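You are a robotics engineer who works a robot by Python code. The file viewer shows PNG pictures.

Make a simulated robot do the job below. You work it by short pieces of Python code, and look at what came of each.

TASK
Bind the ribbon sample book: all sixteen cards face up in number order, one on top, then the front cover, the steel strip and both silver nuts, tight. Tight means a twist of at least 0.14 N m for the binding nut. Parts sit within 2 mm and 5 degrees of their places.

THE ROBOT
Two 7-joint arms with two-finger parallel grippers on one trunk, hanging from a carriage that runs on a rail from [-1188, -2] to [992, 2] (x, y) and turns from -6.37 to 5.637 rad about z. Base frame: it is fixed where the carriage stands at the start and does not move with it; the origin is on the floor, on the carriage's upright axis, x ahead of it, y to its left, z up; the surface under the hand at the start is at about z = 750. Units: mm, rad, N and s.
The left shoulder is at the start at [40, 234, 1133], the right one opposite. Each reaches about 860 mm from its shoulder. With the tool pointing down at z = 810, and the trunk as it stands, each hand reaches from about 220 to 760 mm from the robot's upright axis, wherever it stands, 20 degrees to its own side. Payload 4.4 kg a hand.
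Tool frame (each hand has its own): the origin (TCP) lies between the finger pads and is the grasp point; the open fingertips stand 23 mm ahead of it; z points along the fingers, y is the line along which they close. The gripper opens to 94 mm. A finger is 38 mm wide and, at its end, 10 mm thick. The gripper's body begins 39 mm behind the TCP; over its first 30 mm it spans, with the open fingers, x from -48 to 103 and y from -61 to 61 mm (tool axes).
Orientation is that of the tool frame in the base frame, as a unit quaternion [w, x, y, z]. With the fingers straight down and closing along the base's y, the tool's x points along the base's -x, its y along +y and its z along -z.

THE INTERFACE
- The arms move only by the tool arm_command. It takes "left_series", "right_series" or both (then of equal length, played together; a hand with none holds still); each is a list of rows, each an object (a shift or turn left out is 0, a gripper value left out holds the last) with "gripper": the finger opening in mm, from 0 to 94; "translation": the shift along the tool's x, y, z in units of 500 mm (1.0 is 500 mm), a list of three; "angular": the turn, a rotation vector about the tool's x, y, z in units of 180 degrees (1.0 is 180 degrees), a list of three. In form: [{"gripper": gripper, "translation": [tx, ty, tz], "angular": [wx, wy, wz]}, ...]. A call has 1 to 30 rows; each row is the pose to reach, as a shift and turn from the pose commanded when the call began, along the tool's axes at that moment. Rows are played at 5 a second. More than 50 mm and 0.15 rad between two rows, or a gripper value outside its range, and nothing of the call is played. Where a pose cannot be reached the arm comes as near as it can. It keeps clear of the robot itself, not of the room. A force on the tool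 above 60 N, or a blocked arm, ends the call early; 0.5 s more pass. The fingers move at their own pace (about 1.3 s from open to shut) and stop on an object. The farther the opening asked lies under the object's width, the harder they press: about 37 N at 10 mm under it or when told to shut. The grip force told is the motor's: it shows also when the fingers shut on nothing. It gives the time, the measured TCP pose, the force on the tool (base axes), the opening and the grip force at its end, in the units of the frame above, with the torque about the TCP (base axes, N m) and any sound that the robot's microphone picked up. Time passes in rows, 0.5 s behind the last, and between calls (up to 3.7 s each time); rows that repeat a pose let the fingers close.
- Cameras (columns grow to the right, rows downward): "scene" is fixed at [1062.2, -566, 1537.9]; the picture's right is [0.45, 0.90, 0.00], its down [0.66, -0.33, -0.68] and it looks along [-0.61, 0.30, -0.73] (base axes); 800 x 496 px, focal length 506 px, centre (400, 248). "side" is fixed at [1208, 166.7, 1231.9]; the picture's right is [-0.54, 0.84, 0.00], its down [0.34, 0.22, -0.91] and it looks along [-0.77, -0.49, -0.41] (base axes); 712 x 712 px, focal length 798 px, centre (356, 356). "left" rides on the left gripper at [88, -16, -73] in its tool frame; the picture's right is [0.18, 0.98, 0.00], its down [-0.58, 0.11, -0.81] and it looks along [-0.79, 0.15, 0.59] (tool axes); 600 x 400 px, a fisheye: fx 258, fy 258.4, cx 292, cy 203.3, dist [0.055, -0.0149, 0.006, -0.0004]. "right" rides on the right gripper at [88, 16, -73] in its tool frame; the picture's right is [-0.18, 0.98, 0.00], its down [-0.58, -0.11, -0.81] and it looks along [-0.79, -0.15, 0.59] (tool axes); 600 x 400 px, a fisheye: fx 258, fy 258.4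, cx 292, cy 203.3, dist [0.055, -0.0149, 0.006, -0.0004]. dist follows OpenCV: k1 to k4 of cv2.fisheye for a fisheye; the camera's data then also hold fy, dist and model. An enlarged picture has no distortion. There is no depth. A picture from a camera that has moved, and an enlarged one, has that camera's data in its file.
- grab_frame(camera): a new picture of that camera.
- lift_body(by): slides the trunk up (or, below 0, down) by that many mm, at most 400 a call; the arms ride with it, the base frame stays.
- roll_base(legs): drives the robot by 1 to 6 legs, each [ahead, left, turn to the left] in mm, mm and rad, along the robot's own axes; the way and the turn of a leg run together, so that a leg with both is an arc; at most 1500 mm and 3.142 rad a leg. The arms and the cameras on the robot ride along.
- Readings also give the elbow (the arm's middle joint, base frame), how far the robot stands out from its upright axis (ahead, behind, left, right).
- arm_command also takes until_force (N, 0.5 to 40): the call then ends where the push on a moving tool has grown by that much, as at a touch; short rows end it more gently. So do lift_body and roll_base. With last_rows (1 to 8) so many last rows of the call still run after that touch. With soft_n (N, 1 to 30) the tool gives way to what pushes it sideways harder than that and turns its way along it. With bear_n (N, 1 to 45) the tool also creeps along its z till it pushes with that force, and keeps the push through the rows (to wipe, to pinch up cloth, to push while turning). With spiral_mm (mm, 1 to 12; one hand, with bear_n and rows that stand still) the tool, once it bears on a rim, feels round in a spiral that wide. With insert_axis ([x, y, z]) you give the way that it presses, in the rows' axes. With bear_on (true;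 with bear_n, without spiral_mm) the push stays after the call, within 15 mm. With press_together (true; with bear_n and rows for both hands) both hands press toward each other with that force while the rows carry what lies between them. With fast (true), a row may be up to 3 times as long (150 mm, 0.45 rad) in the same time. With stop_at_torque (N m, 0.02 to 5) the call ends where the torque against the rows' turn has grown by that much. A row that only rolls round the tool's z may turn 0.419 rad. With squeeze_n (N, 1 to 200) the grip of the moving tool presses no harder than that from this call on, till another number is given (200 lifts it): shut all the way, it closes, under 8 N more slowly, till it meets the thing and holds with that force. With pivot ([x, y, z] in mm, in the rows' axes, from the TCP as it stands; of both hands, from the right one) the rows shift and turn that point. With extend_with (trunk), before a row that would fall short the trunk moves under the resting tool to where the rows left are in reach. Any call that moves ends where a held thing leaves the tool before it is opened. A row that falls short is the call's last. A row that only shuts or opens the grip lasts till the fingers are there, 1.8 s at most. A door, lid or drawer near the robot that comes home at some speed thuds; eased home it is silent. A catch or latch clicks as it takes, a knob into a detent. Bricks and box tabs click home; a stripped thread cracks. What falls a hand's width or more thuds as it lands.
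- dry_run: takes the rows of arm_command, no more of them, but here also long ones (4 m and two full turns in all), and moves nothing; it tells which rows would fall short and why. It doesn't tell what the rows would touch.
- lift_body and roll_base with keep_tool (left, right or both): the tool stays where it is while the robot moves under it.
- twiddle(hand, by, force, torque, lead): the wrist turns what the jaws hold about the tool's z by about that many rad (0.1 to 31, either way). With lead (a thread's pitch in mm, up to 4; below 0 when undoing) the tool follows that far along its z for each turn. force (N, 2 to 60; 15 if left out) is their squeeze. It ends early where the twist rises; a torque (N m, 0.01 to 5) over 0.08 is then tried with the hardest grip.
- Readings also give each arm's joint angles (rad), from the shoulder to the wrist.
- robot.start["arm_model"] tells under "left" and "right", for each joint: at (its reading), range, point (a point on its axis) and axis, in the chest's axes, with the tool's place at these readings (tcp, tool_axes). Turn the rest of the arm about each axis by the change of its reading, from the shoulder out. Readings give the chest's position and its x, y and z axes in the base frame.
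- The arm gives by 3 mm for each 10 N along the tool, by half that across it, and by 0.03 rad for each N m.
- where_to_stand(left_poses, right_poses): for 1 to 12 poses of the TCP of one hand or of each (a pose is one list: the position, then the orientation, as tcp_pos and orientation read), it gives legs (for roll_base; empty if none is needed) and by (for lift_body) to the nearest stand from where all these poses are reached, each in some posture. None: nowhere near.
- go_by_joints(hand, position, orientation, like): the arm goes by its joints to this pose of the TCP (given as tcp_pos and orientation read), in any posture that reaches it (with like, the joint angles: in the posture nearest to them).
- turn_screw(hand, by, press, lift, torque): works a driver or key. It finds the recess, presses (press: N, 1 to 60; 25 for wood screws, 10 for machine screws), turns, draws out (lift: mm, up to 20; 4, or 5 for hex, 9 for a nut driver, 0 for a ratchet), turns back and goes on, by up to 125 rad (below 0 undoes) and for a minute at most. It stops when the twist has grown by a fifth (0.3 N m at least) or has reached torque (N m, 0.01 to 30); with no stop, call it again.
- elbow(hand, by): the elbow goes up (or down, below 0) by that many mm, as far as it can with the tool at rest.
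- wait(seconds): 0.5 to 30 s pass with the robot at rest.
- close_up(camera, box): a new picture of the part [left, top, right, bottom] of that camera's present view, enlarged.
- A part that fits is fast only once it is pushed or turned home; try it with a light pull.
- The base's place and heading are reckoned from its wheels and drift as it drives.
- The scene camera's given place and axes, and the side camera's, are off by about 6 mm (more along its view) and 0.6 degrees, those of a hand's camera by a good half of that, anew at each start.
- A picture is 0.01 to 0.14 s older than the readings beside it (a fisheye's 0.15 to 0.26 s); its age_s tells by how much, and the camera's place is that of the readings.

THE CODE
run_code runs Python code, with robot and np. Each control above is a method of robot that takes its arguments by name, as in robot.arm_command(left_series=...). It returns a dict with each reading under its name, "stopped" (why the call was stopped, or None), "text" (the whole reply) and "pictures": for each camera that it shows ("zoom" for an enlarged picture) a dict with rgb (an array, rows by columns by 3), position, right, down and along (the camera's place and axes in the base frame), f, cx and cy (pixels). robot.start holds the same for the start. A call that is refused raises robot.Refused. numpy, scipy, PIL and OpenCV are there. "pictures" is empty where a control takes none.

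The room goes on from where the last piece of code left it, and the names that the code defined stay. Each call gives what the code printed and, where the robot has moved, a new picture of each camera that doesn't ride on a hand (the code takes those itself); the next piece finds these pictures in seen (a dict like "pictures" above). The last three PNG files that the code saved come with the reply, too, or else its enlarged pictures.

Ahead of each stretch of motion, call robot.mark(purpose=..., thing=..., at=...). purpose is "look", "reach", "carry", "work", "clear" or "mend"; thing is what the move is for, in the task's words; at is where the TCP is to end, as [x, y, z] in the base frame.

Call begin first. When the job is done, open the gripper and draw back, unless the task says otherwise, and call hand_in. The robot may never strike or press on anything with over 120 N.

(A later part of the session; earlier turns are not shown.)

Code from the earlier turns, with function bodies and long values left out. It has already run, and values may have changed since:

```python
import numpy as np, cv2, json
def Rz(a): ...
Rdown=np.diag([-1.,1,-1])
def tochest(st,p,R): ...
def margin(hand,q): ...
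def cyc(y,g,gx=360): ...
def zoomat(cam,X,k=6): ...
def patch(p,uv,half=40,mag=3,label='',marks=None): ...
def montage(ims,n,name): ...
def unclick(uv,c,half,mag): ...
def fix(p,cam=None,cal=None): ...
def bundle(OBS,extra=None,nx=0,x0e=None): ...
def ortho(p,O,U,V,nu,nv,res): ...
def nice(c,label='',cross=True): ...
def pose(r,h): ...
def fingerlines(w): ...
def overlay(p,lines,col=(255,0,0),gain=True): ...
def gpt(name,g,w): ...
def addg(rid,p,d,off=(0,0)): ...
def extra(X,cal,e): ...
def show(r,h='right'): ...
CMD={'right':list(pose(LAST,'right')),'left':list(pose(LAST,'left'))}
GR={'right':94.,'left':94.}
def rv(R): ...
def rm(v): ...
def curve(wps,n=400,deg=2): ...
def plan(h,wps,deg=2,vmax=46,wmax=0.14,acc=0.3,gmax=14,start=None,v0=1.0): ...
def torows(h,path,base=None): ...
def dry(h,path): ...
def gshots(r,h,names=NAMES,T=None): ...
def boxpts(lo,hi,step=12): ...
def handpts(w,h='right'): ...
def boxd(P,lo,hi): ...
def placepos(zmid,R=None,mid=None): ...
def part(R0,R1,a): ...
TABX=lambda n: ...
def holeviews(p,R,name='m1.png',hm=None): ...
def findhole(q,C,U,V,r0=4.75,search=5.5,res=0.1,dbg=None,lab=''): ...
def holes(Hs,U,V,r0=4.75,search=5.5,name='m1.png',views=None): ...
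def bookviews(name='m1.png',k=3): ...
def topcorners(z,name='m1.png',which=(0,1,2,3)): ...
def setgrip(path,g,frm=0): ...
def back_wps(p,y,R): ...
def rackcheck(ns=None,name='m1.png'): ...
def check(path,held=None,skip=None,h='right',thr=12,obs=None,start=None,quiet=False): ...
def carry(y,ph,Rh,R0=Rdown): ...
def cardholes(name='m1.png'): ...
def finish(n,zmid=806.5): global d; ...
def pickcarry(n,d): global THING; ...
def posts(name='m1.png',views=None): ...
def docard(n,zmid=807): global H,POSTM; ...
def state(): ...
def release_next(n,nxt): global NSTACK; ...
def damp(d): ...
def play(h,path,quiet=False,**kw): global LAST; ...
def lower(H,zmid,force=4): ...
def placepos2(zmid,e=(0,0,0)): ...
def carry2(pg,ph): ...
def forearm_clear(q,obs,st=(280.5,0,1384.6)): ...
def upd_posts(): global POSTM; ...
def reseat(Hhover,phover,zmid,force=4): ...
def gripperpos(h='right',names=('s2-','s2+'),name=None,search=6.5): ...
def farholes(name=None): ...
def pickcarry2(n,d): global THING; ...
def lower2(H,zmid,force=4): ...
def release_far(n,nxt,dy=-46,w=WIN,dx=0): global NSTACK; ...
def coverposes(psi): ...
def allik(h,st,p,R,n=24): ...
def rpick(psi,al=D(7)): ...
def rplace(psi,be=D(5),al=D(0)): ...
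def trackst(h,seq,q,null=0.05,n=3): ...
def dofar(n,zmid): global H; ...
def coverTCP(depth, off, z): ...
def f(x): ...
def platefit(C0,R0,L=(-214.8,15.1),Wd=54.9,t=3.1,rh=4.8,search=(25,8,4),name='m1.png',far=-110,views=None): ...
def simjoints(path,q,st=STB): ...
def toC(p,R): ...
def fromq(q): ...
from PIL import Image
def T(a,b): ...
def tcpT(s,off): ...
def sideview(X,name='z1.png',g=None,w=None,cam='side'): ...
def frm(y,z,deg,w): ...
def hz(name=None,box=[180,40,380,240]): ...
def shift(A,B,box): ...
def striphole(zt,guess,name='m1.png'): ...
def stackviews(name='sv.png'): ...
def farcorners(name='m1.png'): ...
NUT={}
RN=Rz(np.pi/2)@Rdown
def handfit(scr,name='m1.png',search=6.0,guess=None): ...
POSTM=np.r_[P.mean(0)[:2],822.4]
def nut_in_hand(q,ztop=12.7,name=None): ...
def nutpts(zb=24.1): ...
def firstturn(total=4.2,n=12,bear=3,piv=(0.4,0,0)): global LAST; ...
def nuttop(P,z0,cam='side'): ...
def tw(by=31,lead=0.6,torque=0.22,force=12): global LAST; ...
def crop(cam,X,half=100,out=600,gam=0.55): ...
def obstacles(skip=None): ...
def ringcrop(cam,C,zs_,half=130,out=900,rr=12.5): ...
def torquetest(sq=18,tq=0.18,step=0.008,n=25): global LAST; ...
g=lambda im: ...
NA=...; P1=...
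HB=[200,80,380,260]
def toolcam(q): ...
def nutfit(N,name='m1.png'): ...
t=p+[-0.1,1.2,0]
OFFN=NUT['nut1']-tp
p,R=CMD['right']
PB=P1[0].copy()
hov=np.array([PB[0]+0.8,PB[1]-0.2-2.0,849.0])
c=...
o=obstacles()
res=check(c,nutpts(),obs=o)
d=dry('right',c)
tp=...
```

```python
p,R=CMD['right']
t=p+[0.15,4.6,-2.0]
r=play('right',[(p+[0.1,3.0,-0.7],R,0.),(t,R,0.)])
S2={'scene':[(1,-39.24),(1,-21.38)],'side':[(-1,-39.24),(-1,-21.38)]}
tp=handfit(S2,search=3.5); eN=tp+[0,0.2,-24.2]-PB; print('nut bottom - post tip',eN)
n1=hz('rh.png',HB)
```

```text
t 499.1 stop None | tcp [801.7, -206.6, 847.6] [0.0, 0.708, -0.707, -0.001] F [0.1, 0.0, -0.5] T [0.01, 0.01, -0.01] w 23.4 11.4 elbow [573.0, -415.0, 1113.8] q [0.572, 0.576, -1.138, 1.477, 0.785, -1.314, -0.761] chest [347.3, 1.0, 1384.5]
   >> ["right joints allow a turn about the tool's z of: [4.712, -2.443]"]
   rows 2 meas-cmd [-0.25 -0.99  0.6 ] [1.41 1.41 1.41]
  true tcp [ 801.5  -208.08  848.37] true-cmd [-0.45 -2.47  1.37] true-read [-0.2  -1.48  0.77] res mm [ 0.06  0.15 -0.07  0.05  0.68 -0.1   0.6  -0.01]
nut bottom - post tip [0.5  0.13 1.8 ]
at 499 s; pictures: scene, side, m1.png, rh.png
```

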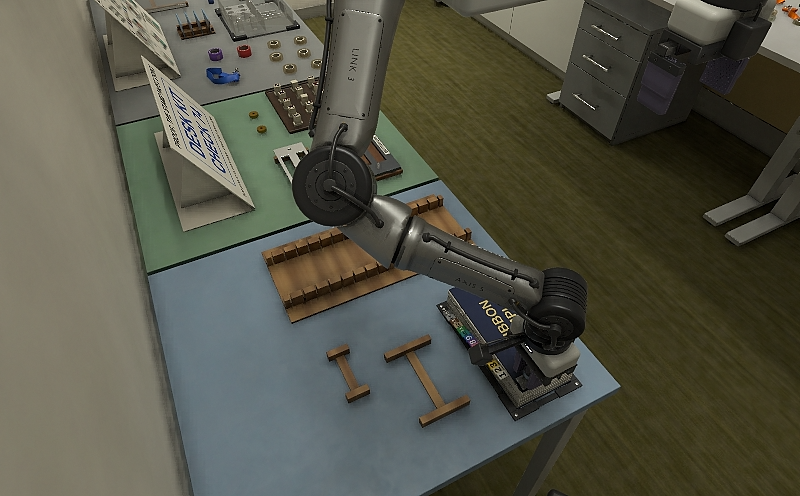

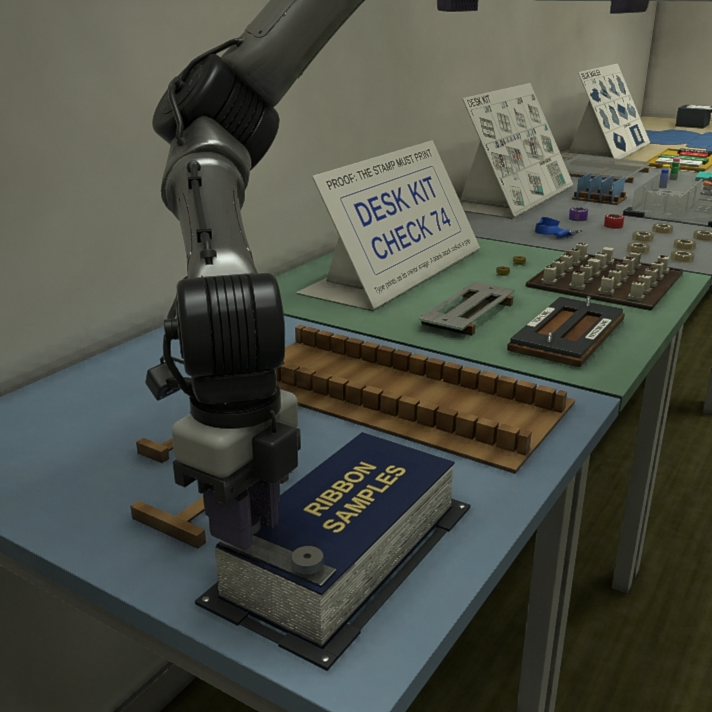

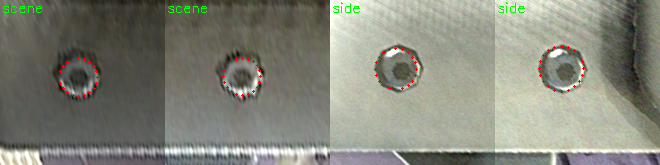

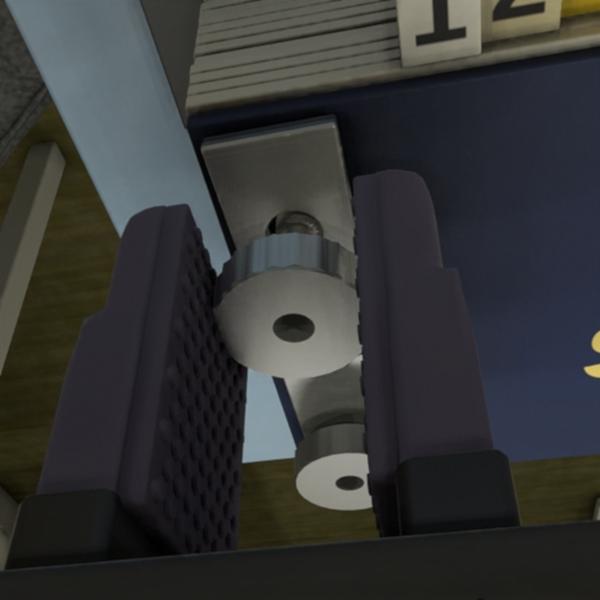

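```python
p,R=CMD['right']
t=p+[-0.7,0.0,0]
r=play('right',[(t+[0,0,-k],R,0.) for k in(1,2,3,4,5,6,7,8)],until_force=3)
tp=handfit(S2,search=3.5,name=None); eN=tp+[0,0.2,-24.2]-PB; print('nut bottom - post tip',eN)
n1=hz('rh.png',HB)
```

```text
t 501.0 stop stopped in row 7 (right hand): the force on the tool changed by as much as was asked; the commanded pose now lies on the row's line, as far along as the tool got | tcp [802.1, -205.9, 841.8] [0.0, 0.708, -0.707, -0.001] F [0.0, -0.4, 0.5] T [-0.02, 0.01, -0.02] w 23.4 11.2 elbow [573.5, -413.2, 1109.0] q [0.567, 0.569, -1.141, 1.459, 0.78, -1.3, -0.766] chest [347.3, 0.8, 1384.5]
   >> ["right joints allow a turn about the tool's z of: [4.712, -2.443]", "stopped in row 7 (right hand): the force on the tool changed by as much as was asked; the commanded pose now lies on the row's line, as far along as the tool got"]
  true tcp [ 801.17 -208.03  842.28] true-cmd [-0.08 -2.42  0.48] true-read [-0.93 -2.13  0.48] res mm [ 0.06  0.42 -0.06  0.34  0.03 -0.02  0.2  -0.32]
nut bottom - post tip [ 0.17  0.18 -4.29]
at 501 s; pictures: scene, side, rh.png
```

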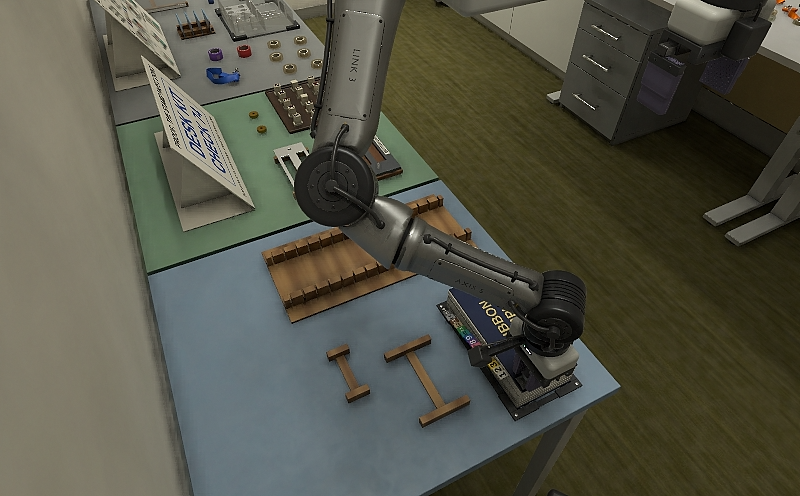

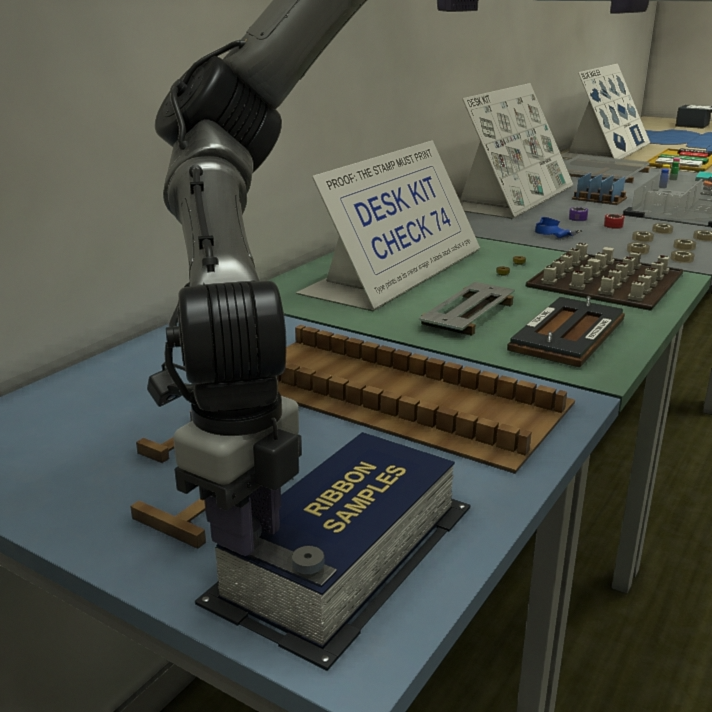

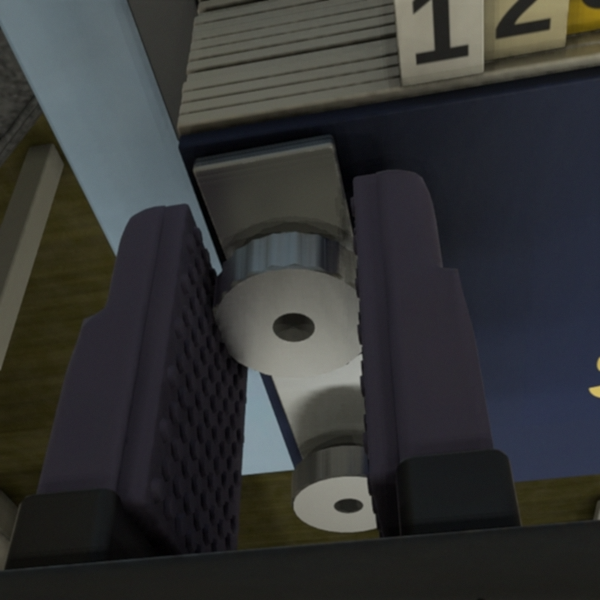

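```python
robot.mark(purpose='work',thing='silver nut',at=[float(PB[0]),float(PB[1]),838.0])
r=firstturn(total=4.2,bear=2.5,piv=(0,0,0))
zt=nuttop(PB,828.8)
if not r['stopped']:
    r=tw(by=31,lead=0.4)
    zt=nuttop(PB,826.4); print('tcp-top',r['right_tcp_pos'][2]-zt)
n3=hz('rh.png',HB); zs=sideview(PB+[0,0,5])
```

```text
t 504.0 stop None | tcp [801.4, -206.2, 841.9] [0.0, 0.968, 0.252, 0.0] F [0.8, 0.7, 2.4] T [0.06, 0.0, 0.03] w 23.4 11.3 elbow [473.5, -210.9, 1017.2] q [0.155, -0.068, -0.003, 1.459, -0.066, -1.614, 2.635] chest [347.7, 0.9, 1384.6]
   >> ["right joints allow a turn about the tool's z of: [0.524, -6.283]"]
 nut top [ 800.9  -207.9   828.91] lateral [-0.09  0.1 ] r 3.3 0.03
t 567.5 stop None | tcp [800.2, -207.0, 837.8] [-0.001, 0.987, 0.158, -0.006] F [0.6, 1.2, 0.0] T [0.0, 0.01, 0.0] w 37.4 0.1 elbow [475.5, -184.5, 1022.3] q [0.166, -0.14, 0.091, 1.442, -0.152, -1.607, 2.744] chest [347.3, 0.8, 1384.9]
   >> ['fingers rolled: 15.882', 'strokes: 6']
chest axes: [[1.0, -0.009, 0.0], [0.009, 1.0, 0.0], [0.0, 0.0, 1.0]]
fingers rolled: 15.882
strokes: 6
 nut top [ 800.88 -207.87  826.38] lateral [-0.12  0.13] r 3.3 0.02
tcp-top 11.415171667375944
at 568 s; pictures: scene, side, rh.png, z1.png
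```

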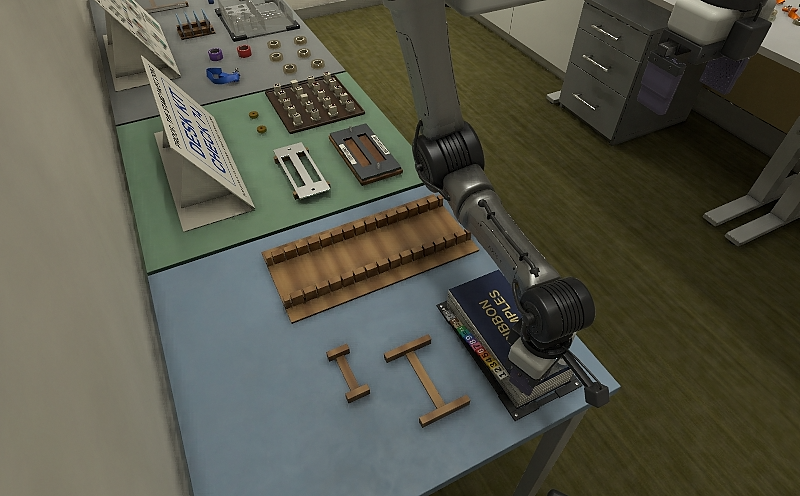

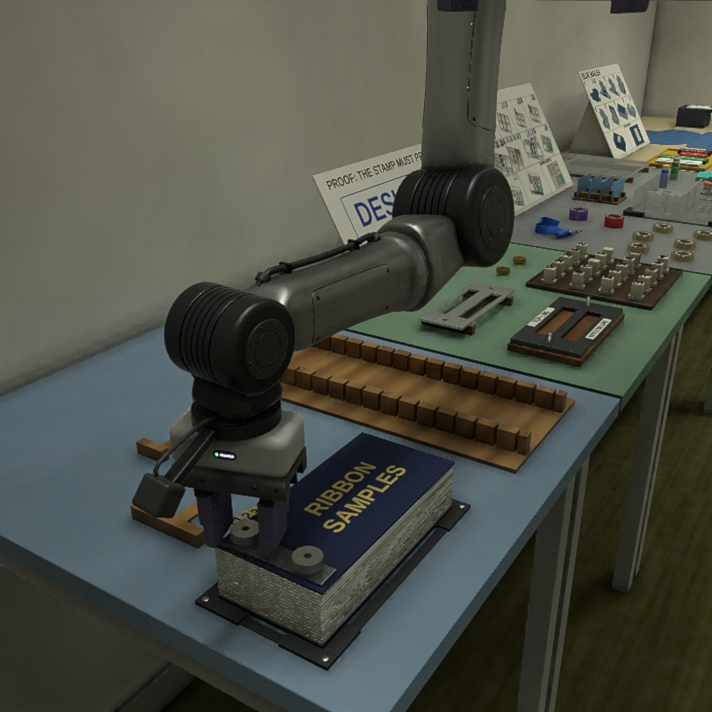

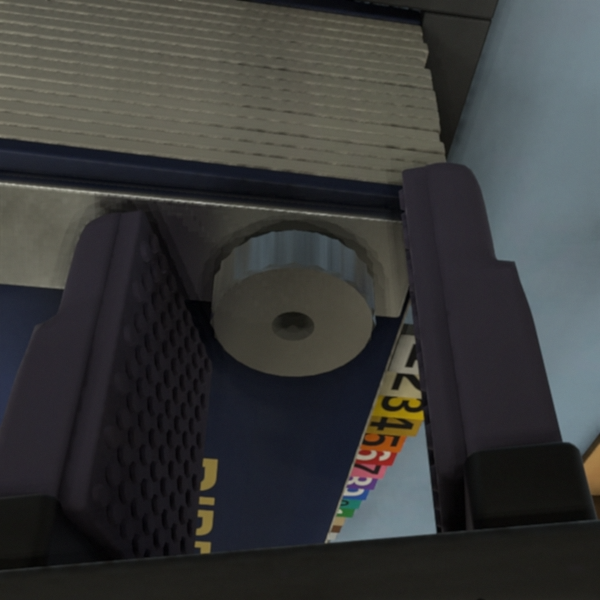

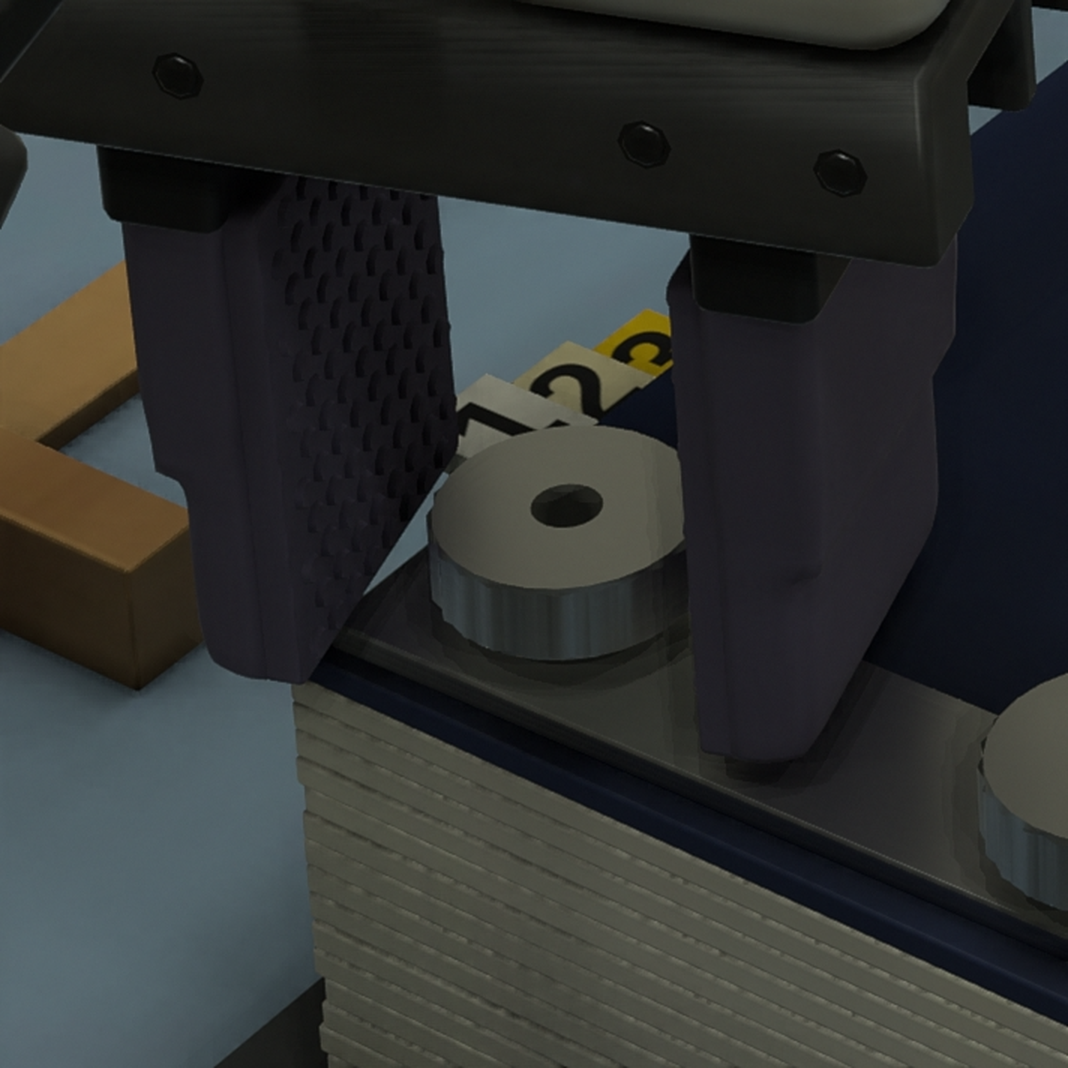

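```python
r=robot.arm_command(right_series=[{'translation':[0,0,-1.3/500]}]); LAST=r; show(r,'right')
r=tw(by=14,lead=0.4)
n3=hz('rh.png',HB); zs=sideview(PB+[0,0,5]); zc=sideview(PB+[0,0,25],'z2.png',cam='scene')
```

```text
t 568.0 stop None | tcp [799.9, -208.4, 838.9] [-0.001, 0.987, 0.158, -0.007] F [-0.4, -0.8, 0.7] T [0.03, -0.04, 0.03] w 37.4 0.0 elbow [475.5, -184.5, 1022.3] q [0.164, -0.14, 0.093, 1.447, -0.152, -1.611, 2.742] chest [347.3, 0.8, 1384.9]
   >> ["right joints allow a turn about the tool's z of: [0.175, -6.283]"]
t 620.2 stop the twist at the wrist rose to the torque asked for | tcp [802.5, -207.2, 838.7] [-0.006, 0.674, 0.739, -0.003] F [1.4, -0.1, 0.6] T [-0.01, -0.02, 0.0] w 37.3 0.1 elbow [481.9, -270.5, 1022.3] q [0.187, 0.115, -0.237, 1.442, 0.161, -1.609, 1.689] chest [347.3, 0.9, 1384.7]
   >> ['fingers rolled: 7.994', 'strokes: 5', 'stopped: the twist at the wrist rose to the torque asked for']
chest axes: [[1.0, -0.009, 0.0], [0.009, 1.0, 0.0], [0.0, 0.0, 1.0]]
fingers rolled: 7.994
strokes: 5
stopped: the twist at the wrist rose to the torque asked for
at 620 s; pictures: scene, side, rh.png, z1.png, z2.png
```

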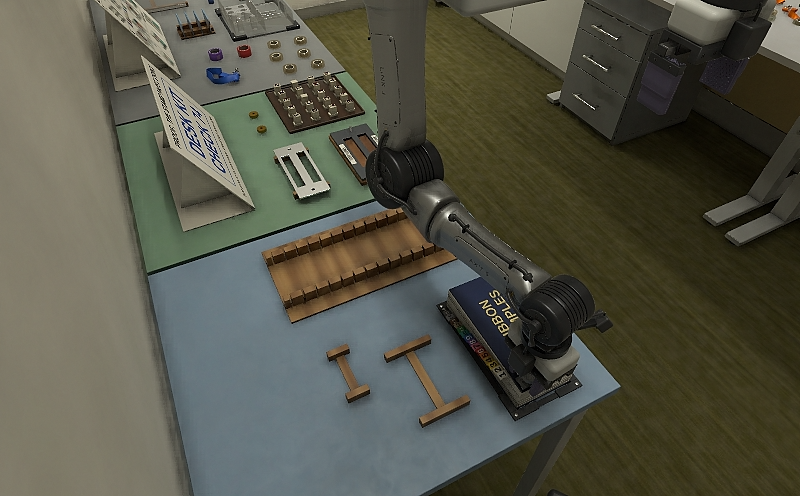

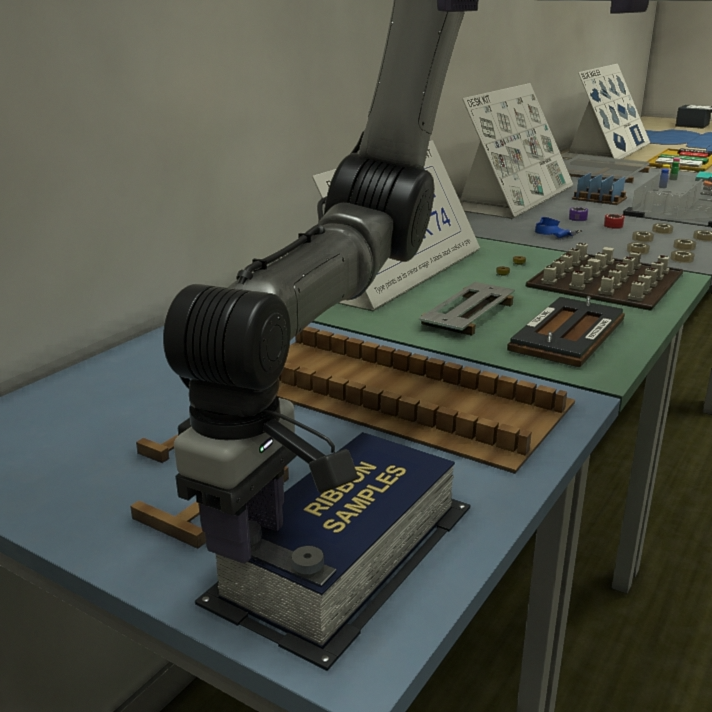

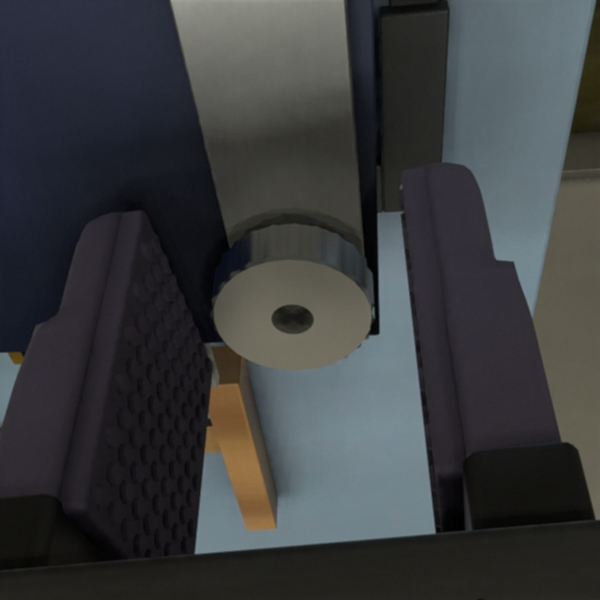

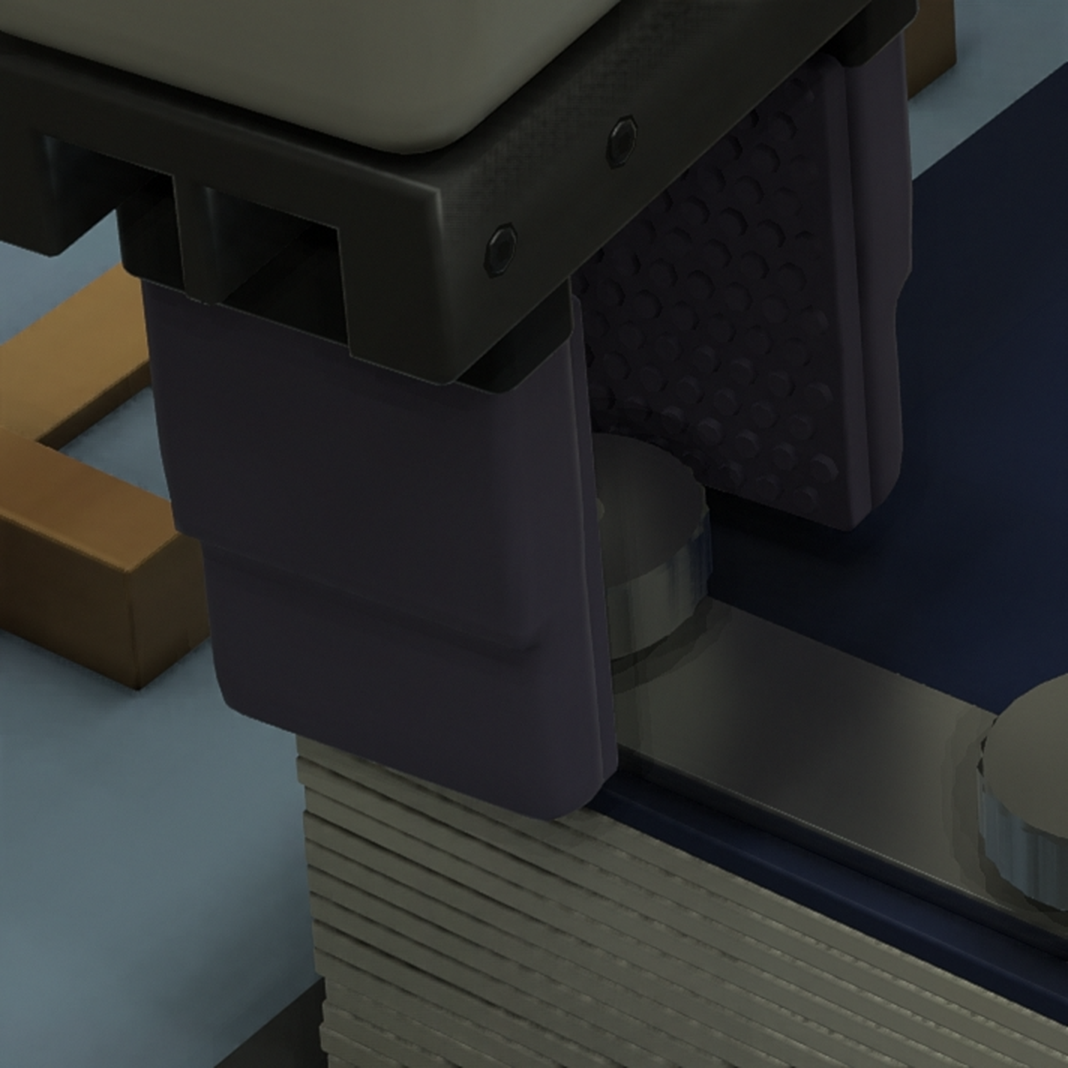

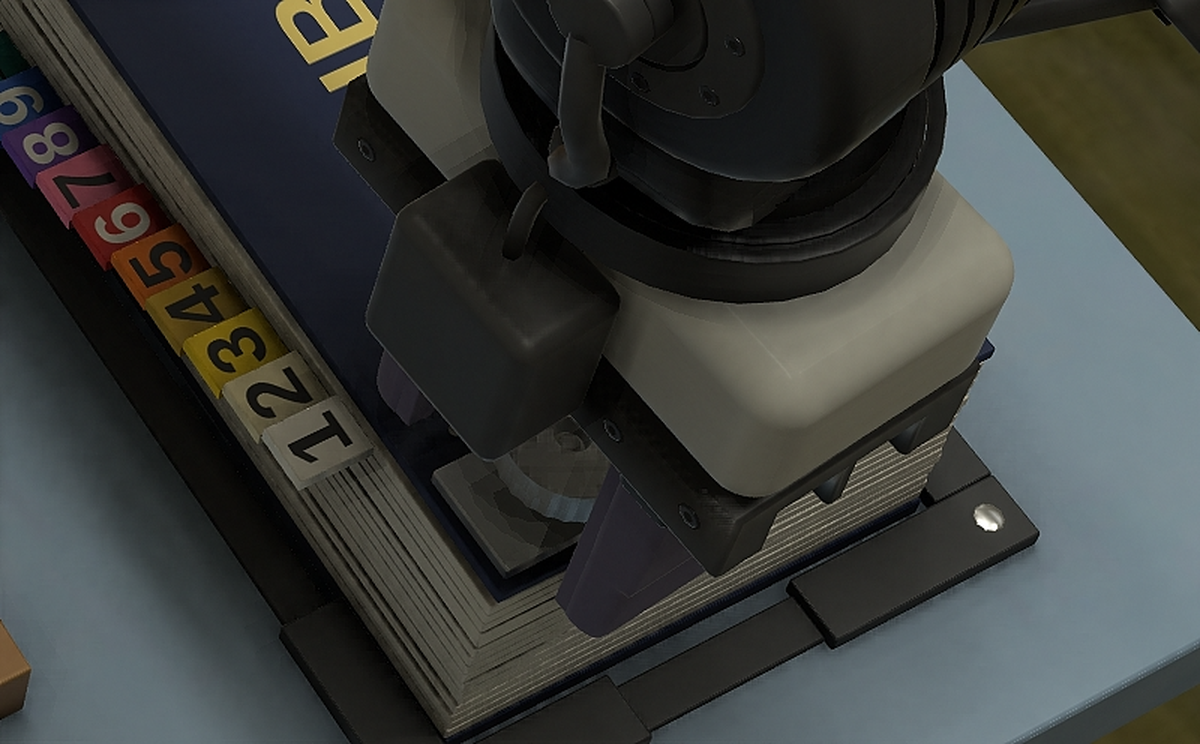

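```python
print(r['text'][-300:])
zs=sideview(np.r_[POSTM[:2],812.])
zA=nuttop(NA[0],825.4)
tp=handfit({'scene':[(-1,39.24),(-1,21.38),(-1,-39.24)],'side':[(1,39.24),(1,21.38)]},search=3.0,name=None); print('fingertips',tp[2]-23)
p,R=CMD['right']; GR['right']=37.3
yaw0=np.arctan2(-R[1,0],-R[0,0]); R0_=Rz(yaw0)@Rdown
fin=np.array([680,-340,965.])
a=plan('right',[(p+[0,0,45],R0_,50.,0.6),(p+[-30,-35,100],Rz(yaw0*0.8)@Rdown,75.),(fin,Rz(yaw0*0.4)@Rdown,94.)],start=(p,R,38.))
o=obstacles(); o.pop('post1'); o.pop('nut1')
res=check(a,obs=o,start=(p,R,38.)); print(dry('right',a)); print([(np.round(x[0]).tolist(),round(x[2])) for x in a])
```

```text
): [-521.0, 249.0]
robot x, y, heading: [343.1, 1.1, -0.011]
stands out: [508.0, 94.0, 357.0, 334.0]
chest position: [347.3, 0.9, 1384.7]
chest axes: [[1.0, -0.009, 0.0], [0.009, 1.0, 0.0], [0.0, 0.0, 1.0]]
fingers rolled: 7.994
strokes: 5
stopped: the twist at the wrist rose to the torque asked for
 nut top [ 801.14 -144.03  825.51] lateral [-0.07  0.09] r 3.34 0.02
  true tcp [ 801.46 -208.73  840.1 ] true-cmd [-1.04 -1.53  1.4 ] true-read [-1.04 -1.53  1.4 ] res mm [-0.08  0.19  0.02 -0.11  0.06  0.14  0.01 -1.02  0.08 -1.07]
fingertips 817.1028430843934
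  rows 11 reach 403..561 {('fing', 'stack'): (9.8, 0), ('fing', 'stab0'): (10.0, 0), ('fing', 'strip'): (9.2, 0)}
every row is in reach
[([802.0, -207.0, 847.0], 40), ([801.0, -209.0, 867.0], 46), ([794.0, -217.0, 895.0], 56), ([783.0, -229.0, 917.0], 65), ([768.0, -247.0, 930.0], 72), ([749.0, -266.0, 940.0], 78), ([730.0, -287.0, 949.0], 83), ([710.0, -309.0, 956.0], 88), ([694.0, -326.0, 961.0], 91), ([684.0, -336.0, 964.0], 93), ([680.0, -340.0, 965.0], 94)]
at 620 s; pictures: scene, side, z1.png
```

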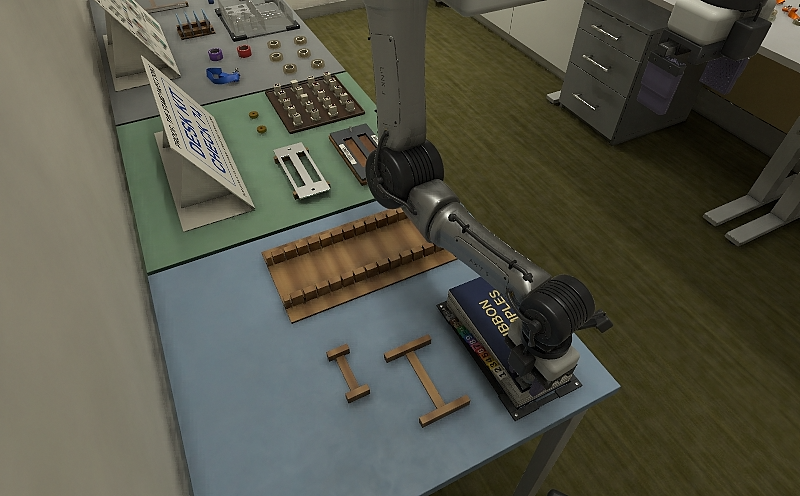

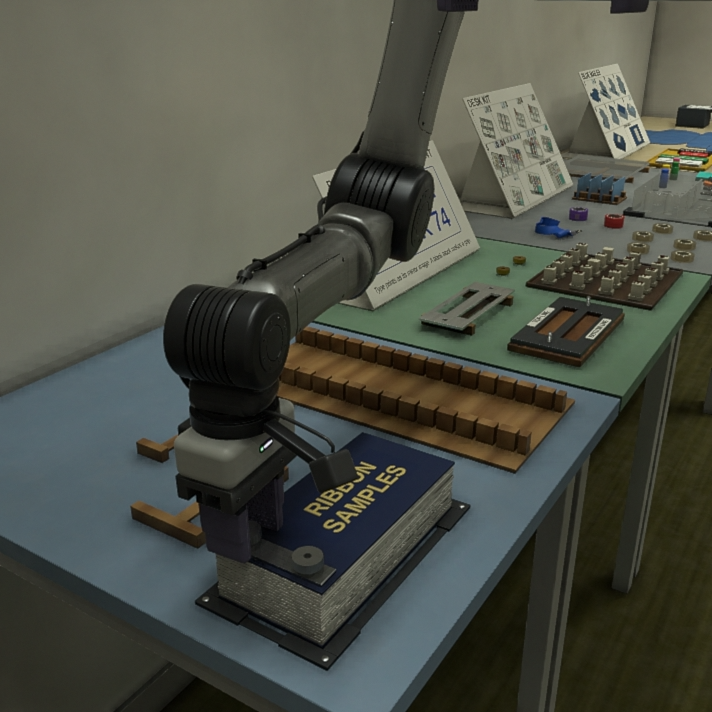

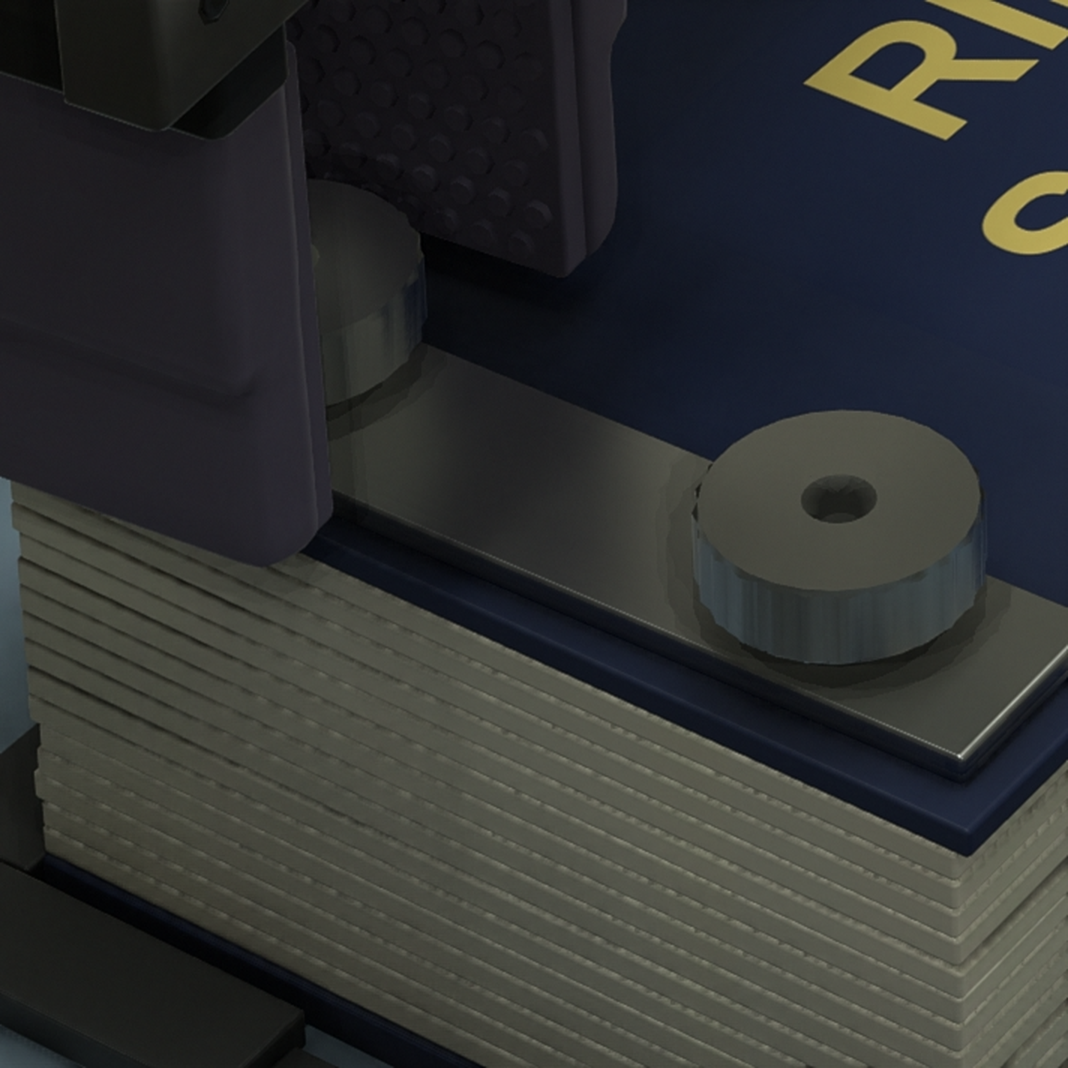

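```python
robot.mark(purpose='clear',thing='silver nut',at=[float(x) for x in fin])
r=play('right',a)
NN=holes([np.r_[PB[:2],825.4],np.r_[NA[0][:2],825.4]],[0,1,0],[1,0,0],r0=3.3,search=2.0,name=None)
print('spacing',np.linalg.norm(NN[1]-NN[0]))
qa=zoomat('side',np.array([715,-176,790.]),2.2); qb=zoomat('scene',np.array([700,-190,790.]),3)
g2=lambda im:np.clip(255*(im/255.)**0.7,0,255).astype(np.uint8)
Image.fromarray(g2(qa['rgb'])).resize((1068,1068),Image.LANCZOS).save('z1.png'); Image.fromarray(g2(qb['rgb'])).resize((1400,868),Image.LANCZOS).save('z2.png')
Image.fromarray(farcorners()).save('m2.png')
```

```text
t 622.9 stop None | tcp [678.6, -339.5, 965.4] [-0.001, 0.292, 0.957, 0.0] F [-0.4, -1.0, 0.3] T [0.0, 0.01, 0.0] w 94.0 0.1 elbow [374.7, -448.2, 1075.8] q [-0.126, 0.623, -0.127, 2.101, 0.614, -1.81, 0.99] chest [347.3, 0.9, 1384.7]
   >> ["right joints allow a turn about the tool's z of: [2.443, -4.538]"]
   rows 11 meas-cmd [-1.4  0.5  0.4] [ 0.58  1.91 -0.74]
  hole [ 800.75 -207.97  825.5 ] gap 0.06 [3.31 0.03 3.32 0.02]
  hole [ 801.02 -144.1   825.43] gap 0.04 [3.32 0.03 3.34 0.02]
spacing 63.87107155010307
at 623 s; pictures: scene, side, z1.png, z2.png, m2.png
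```

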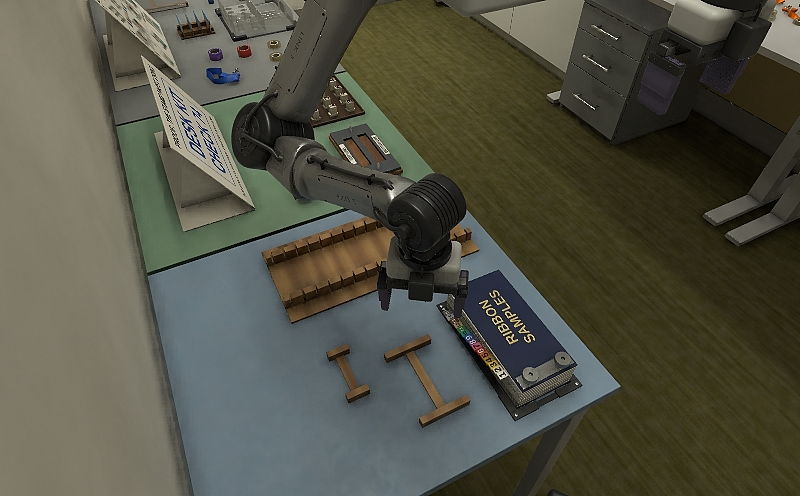

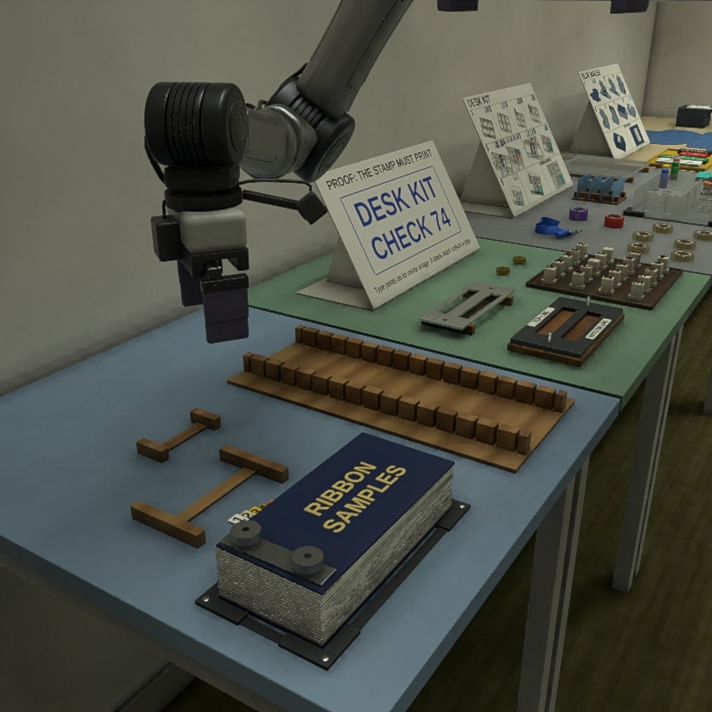

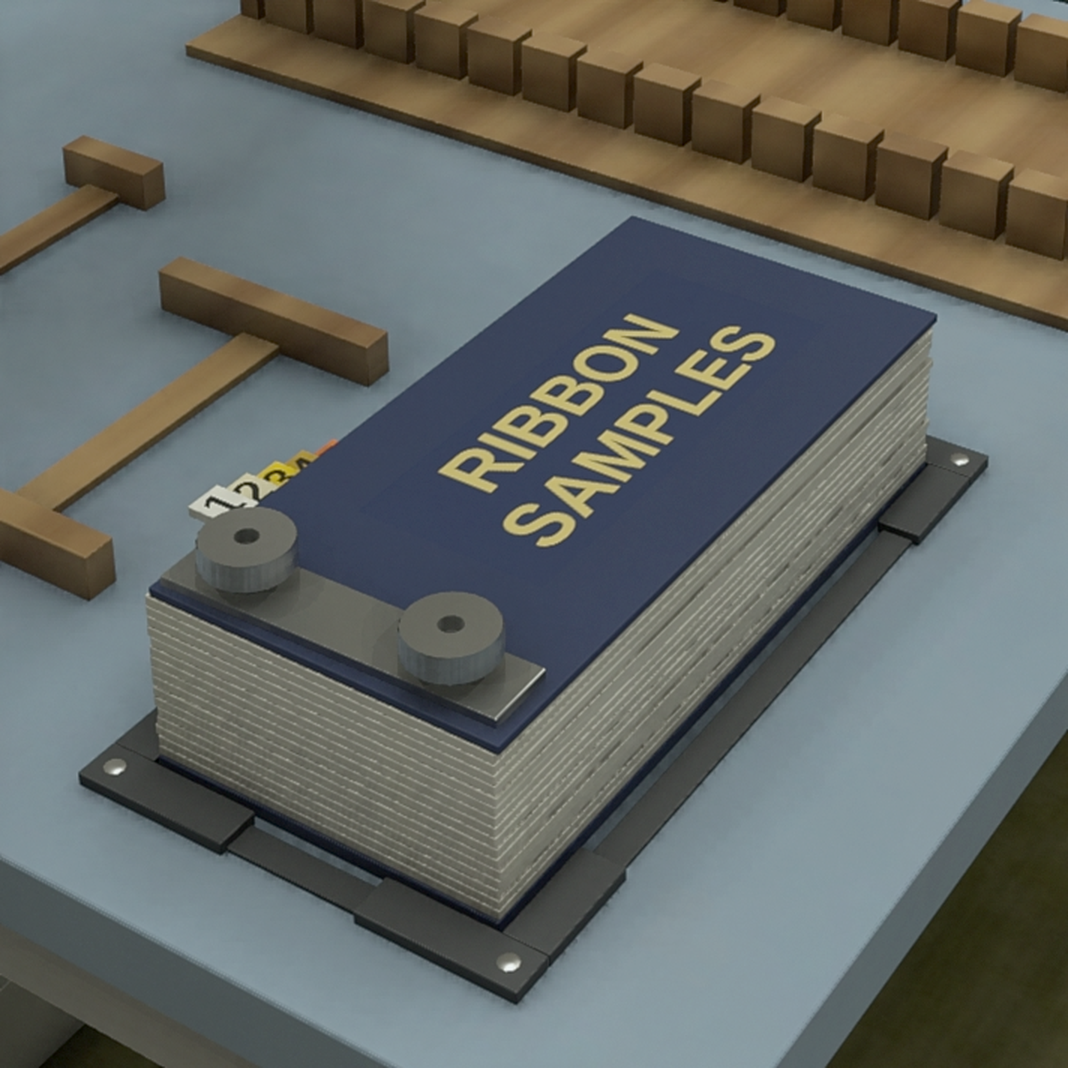

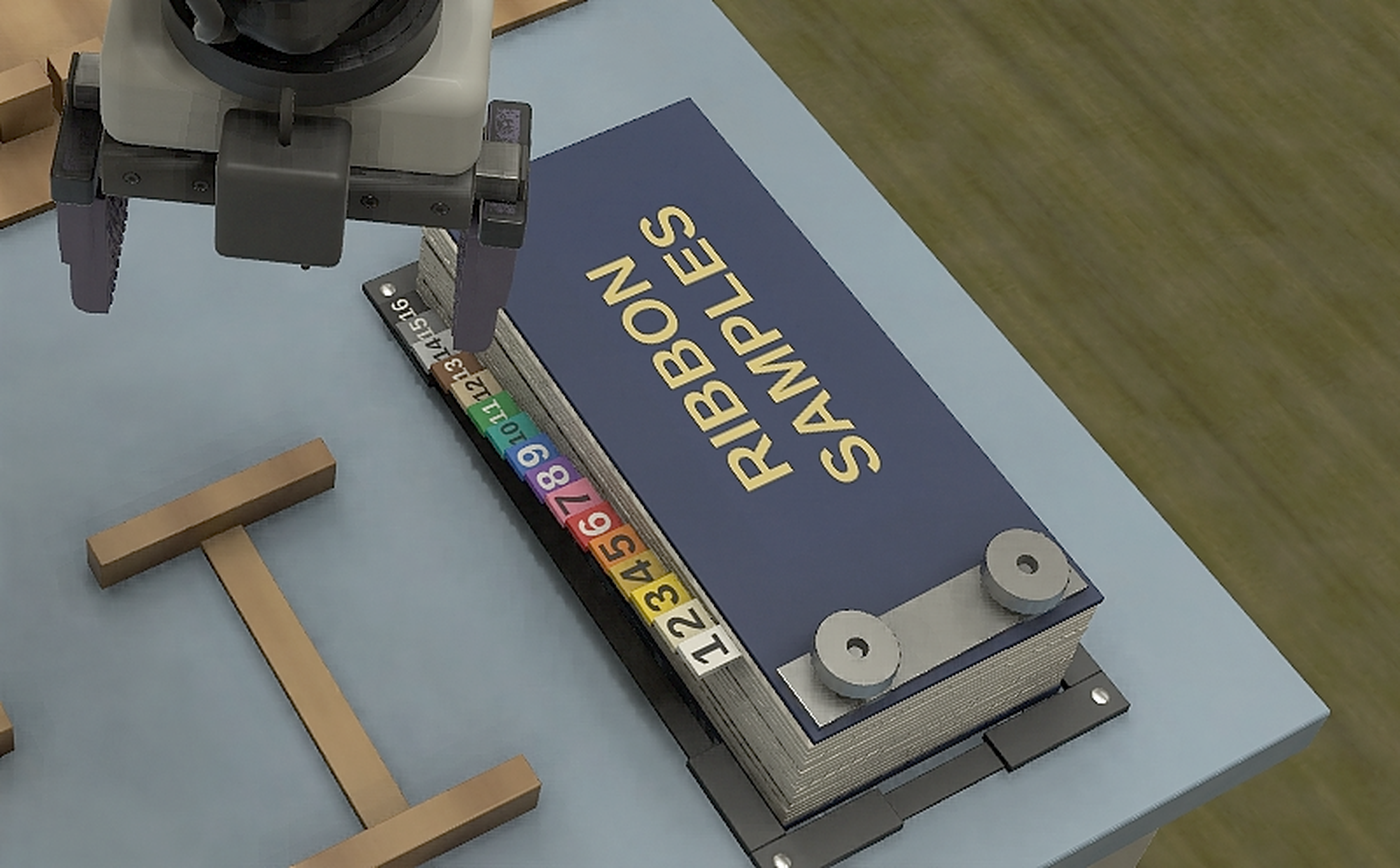

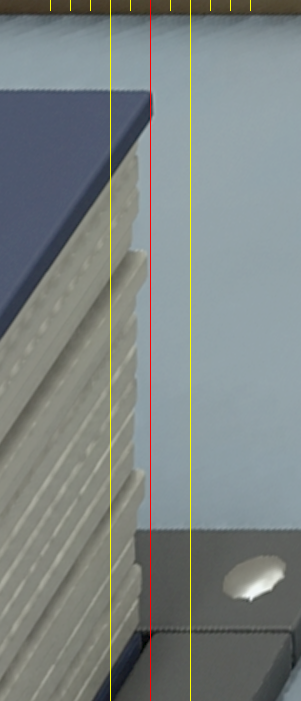

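Request:
hand_in()

```text
Handed in.
```

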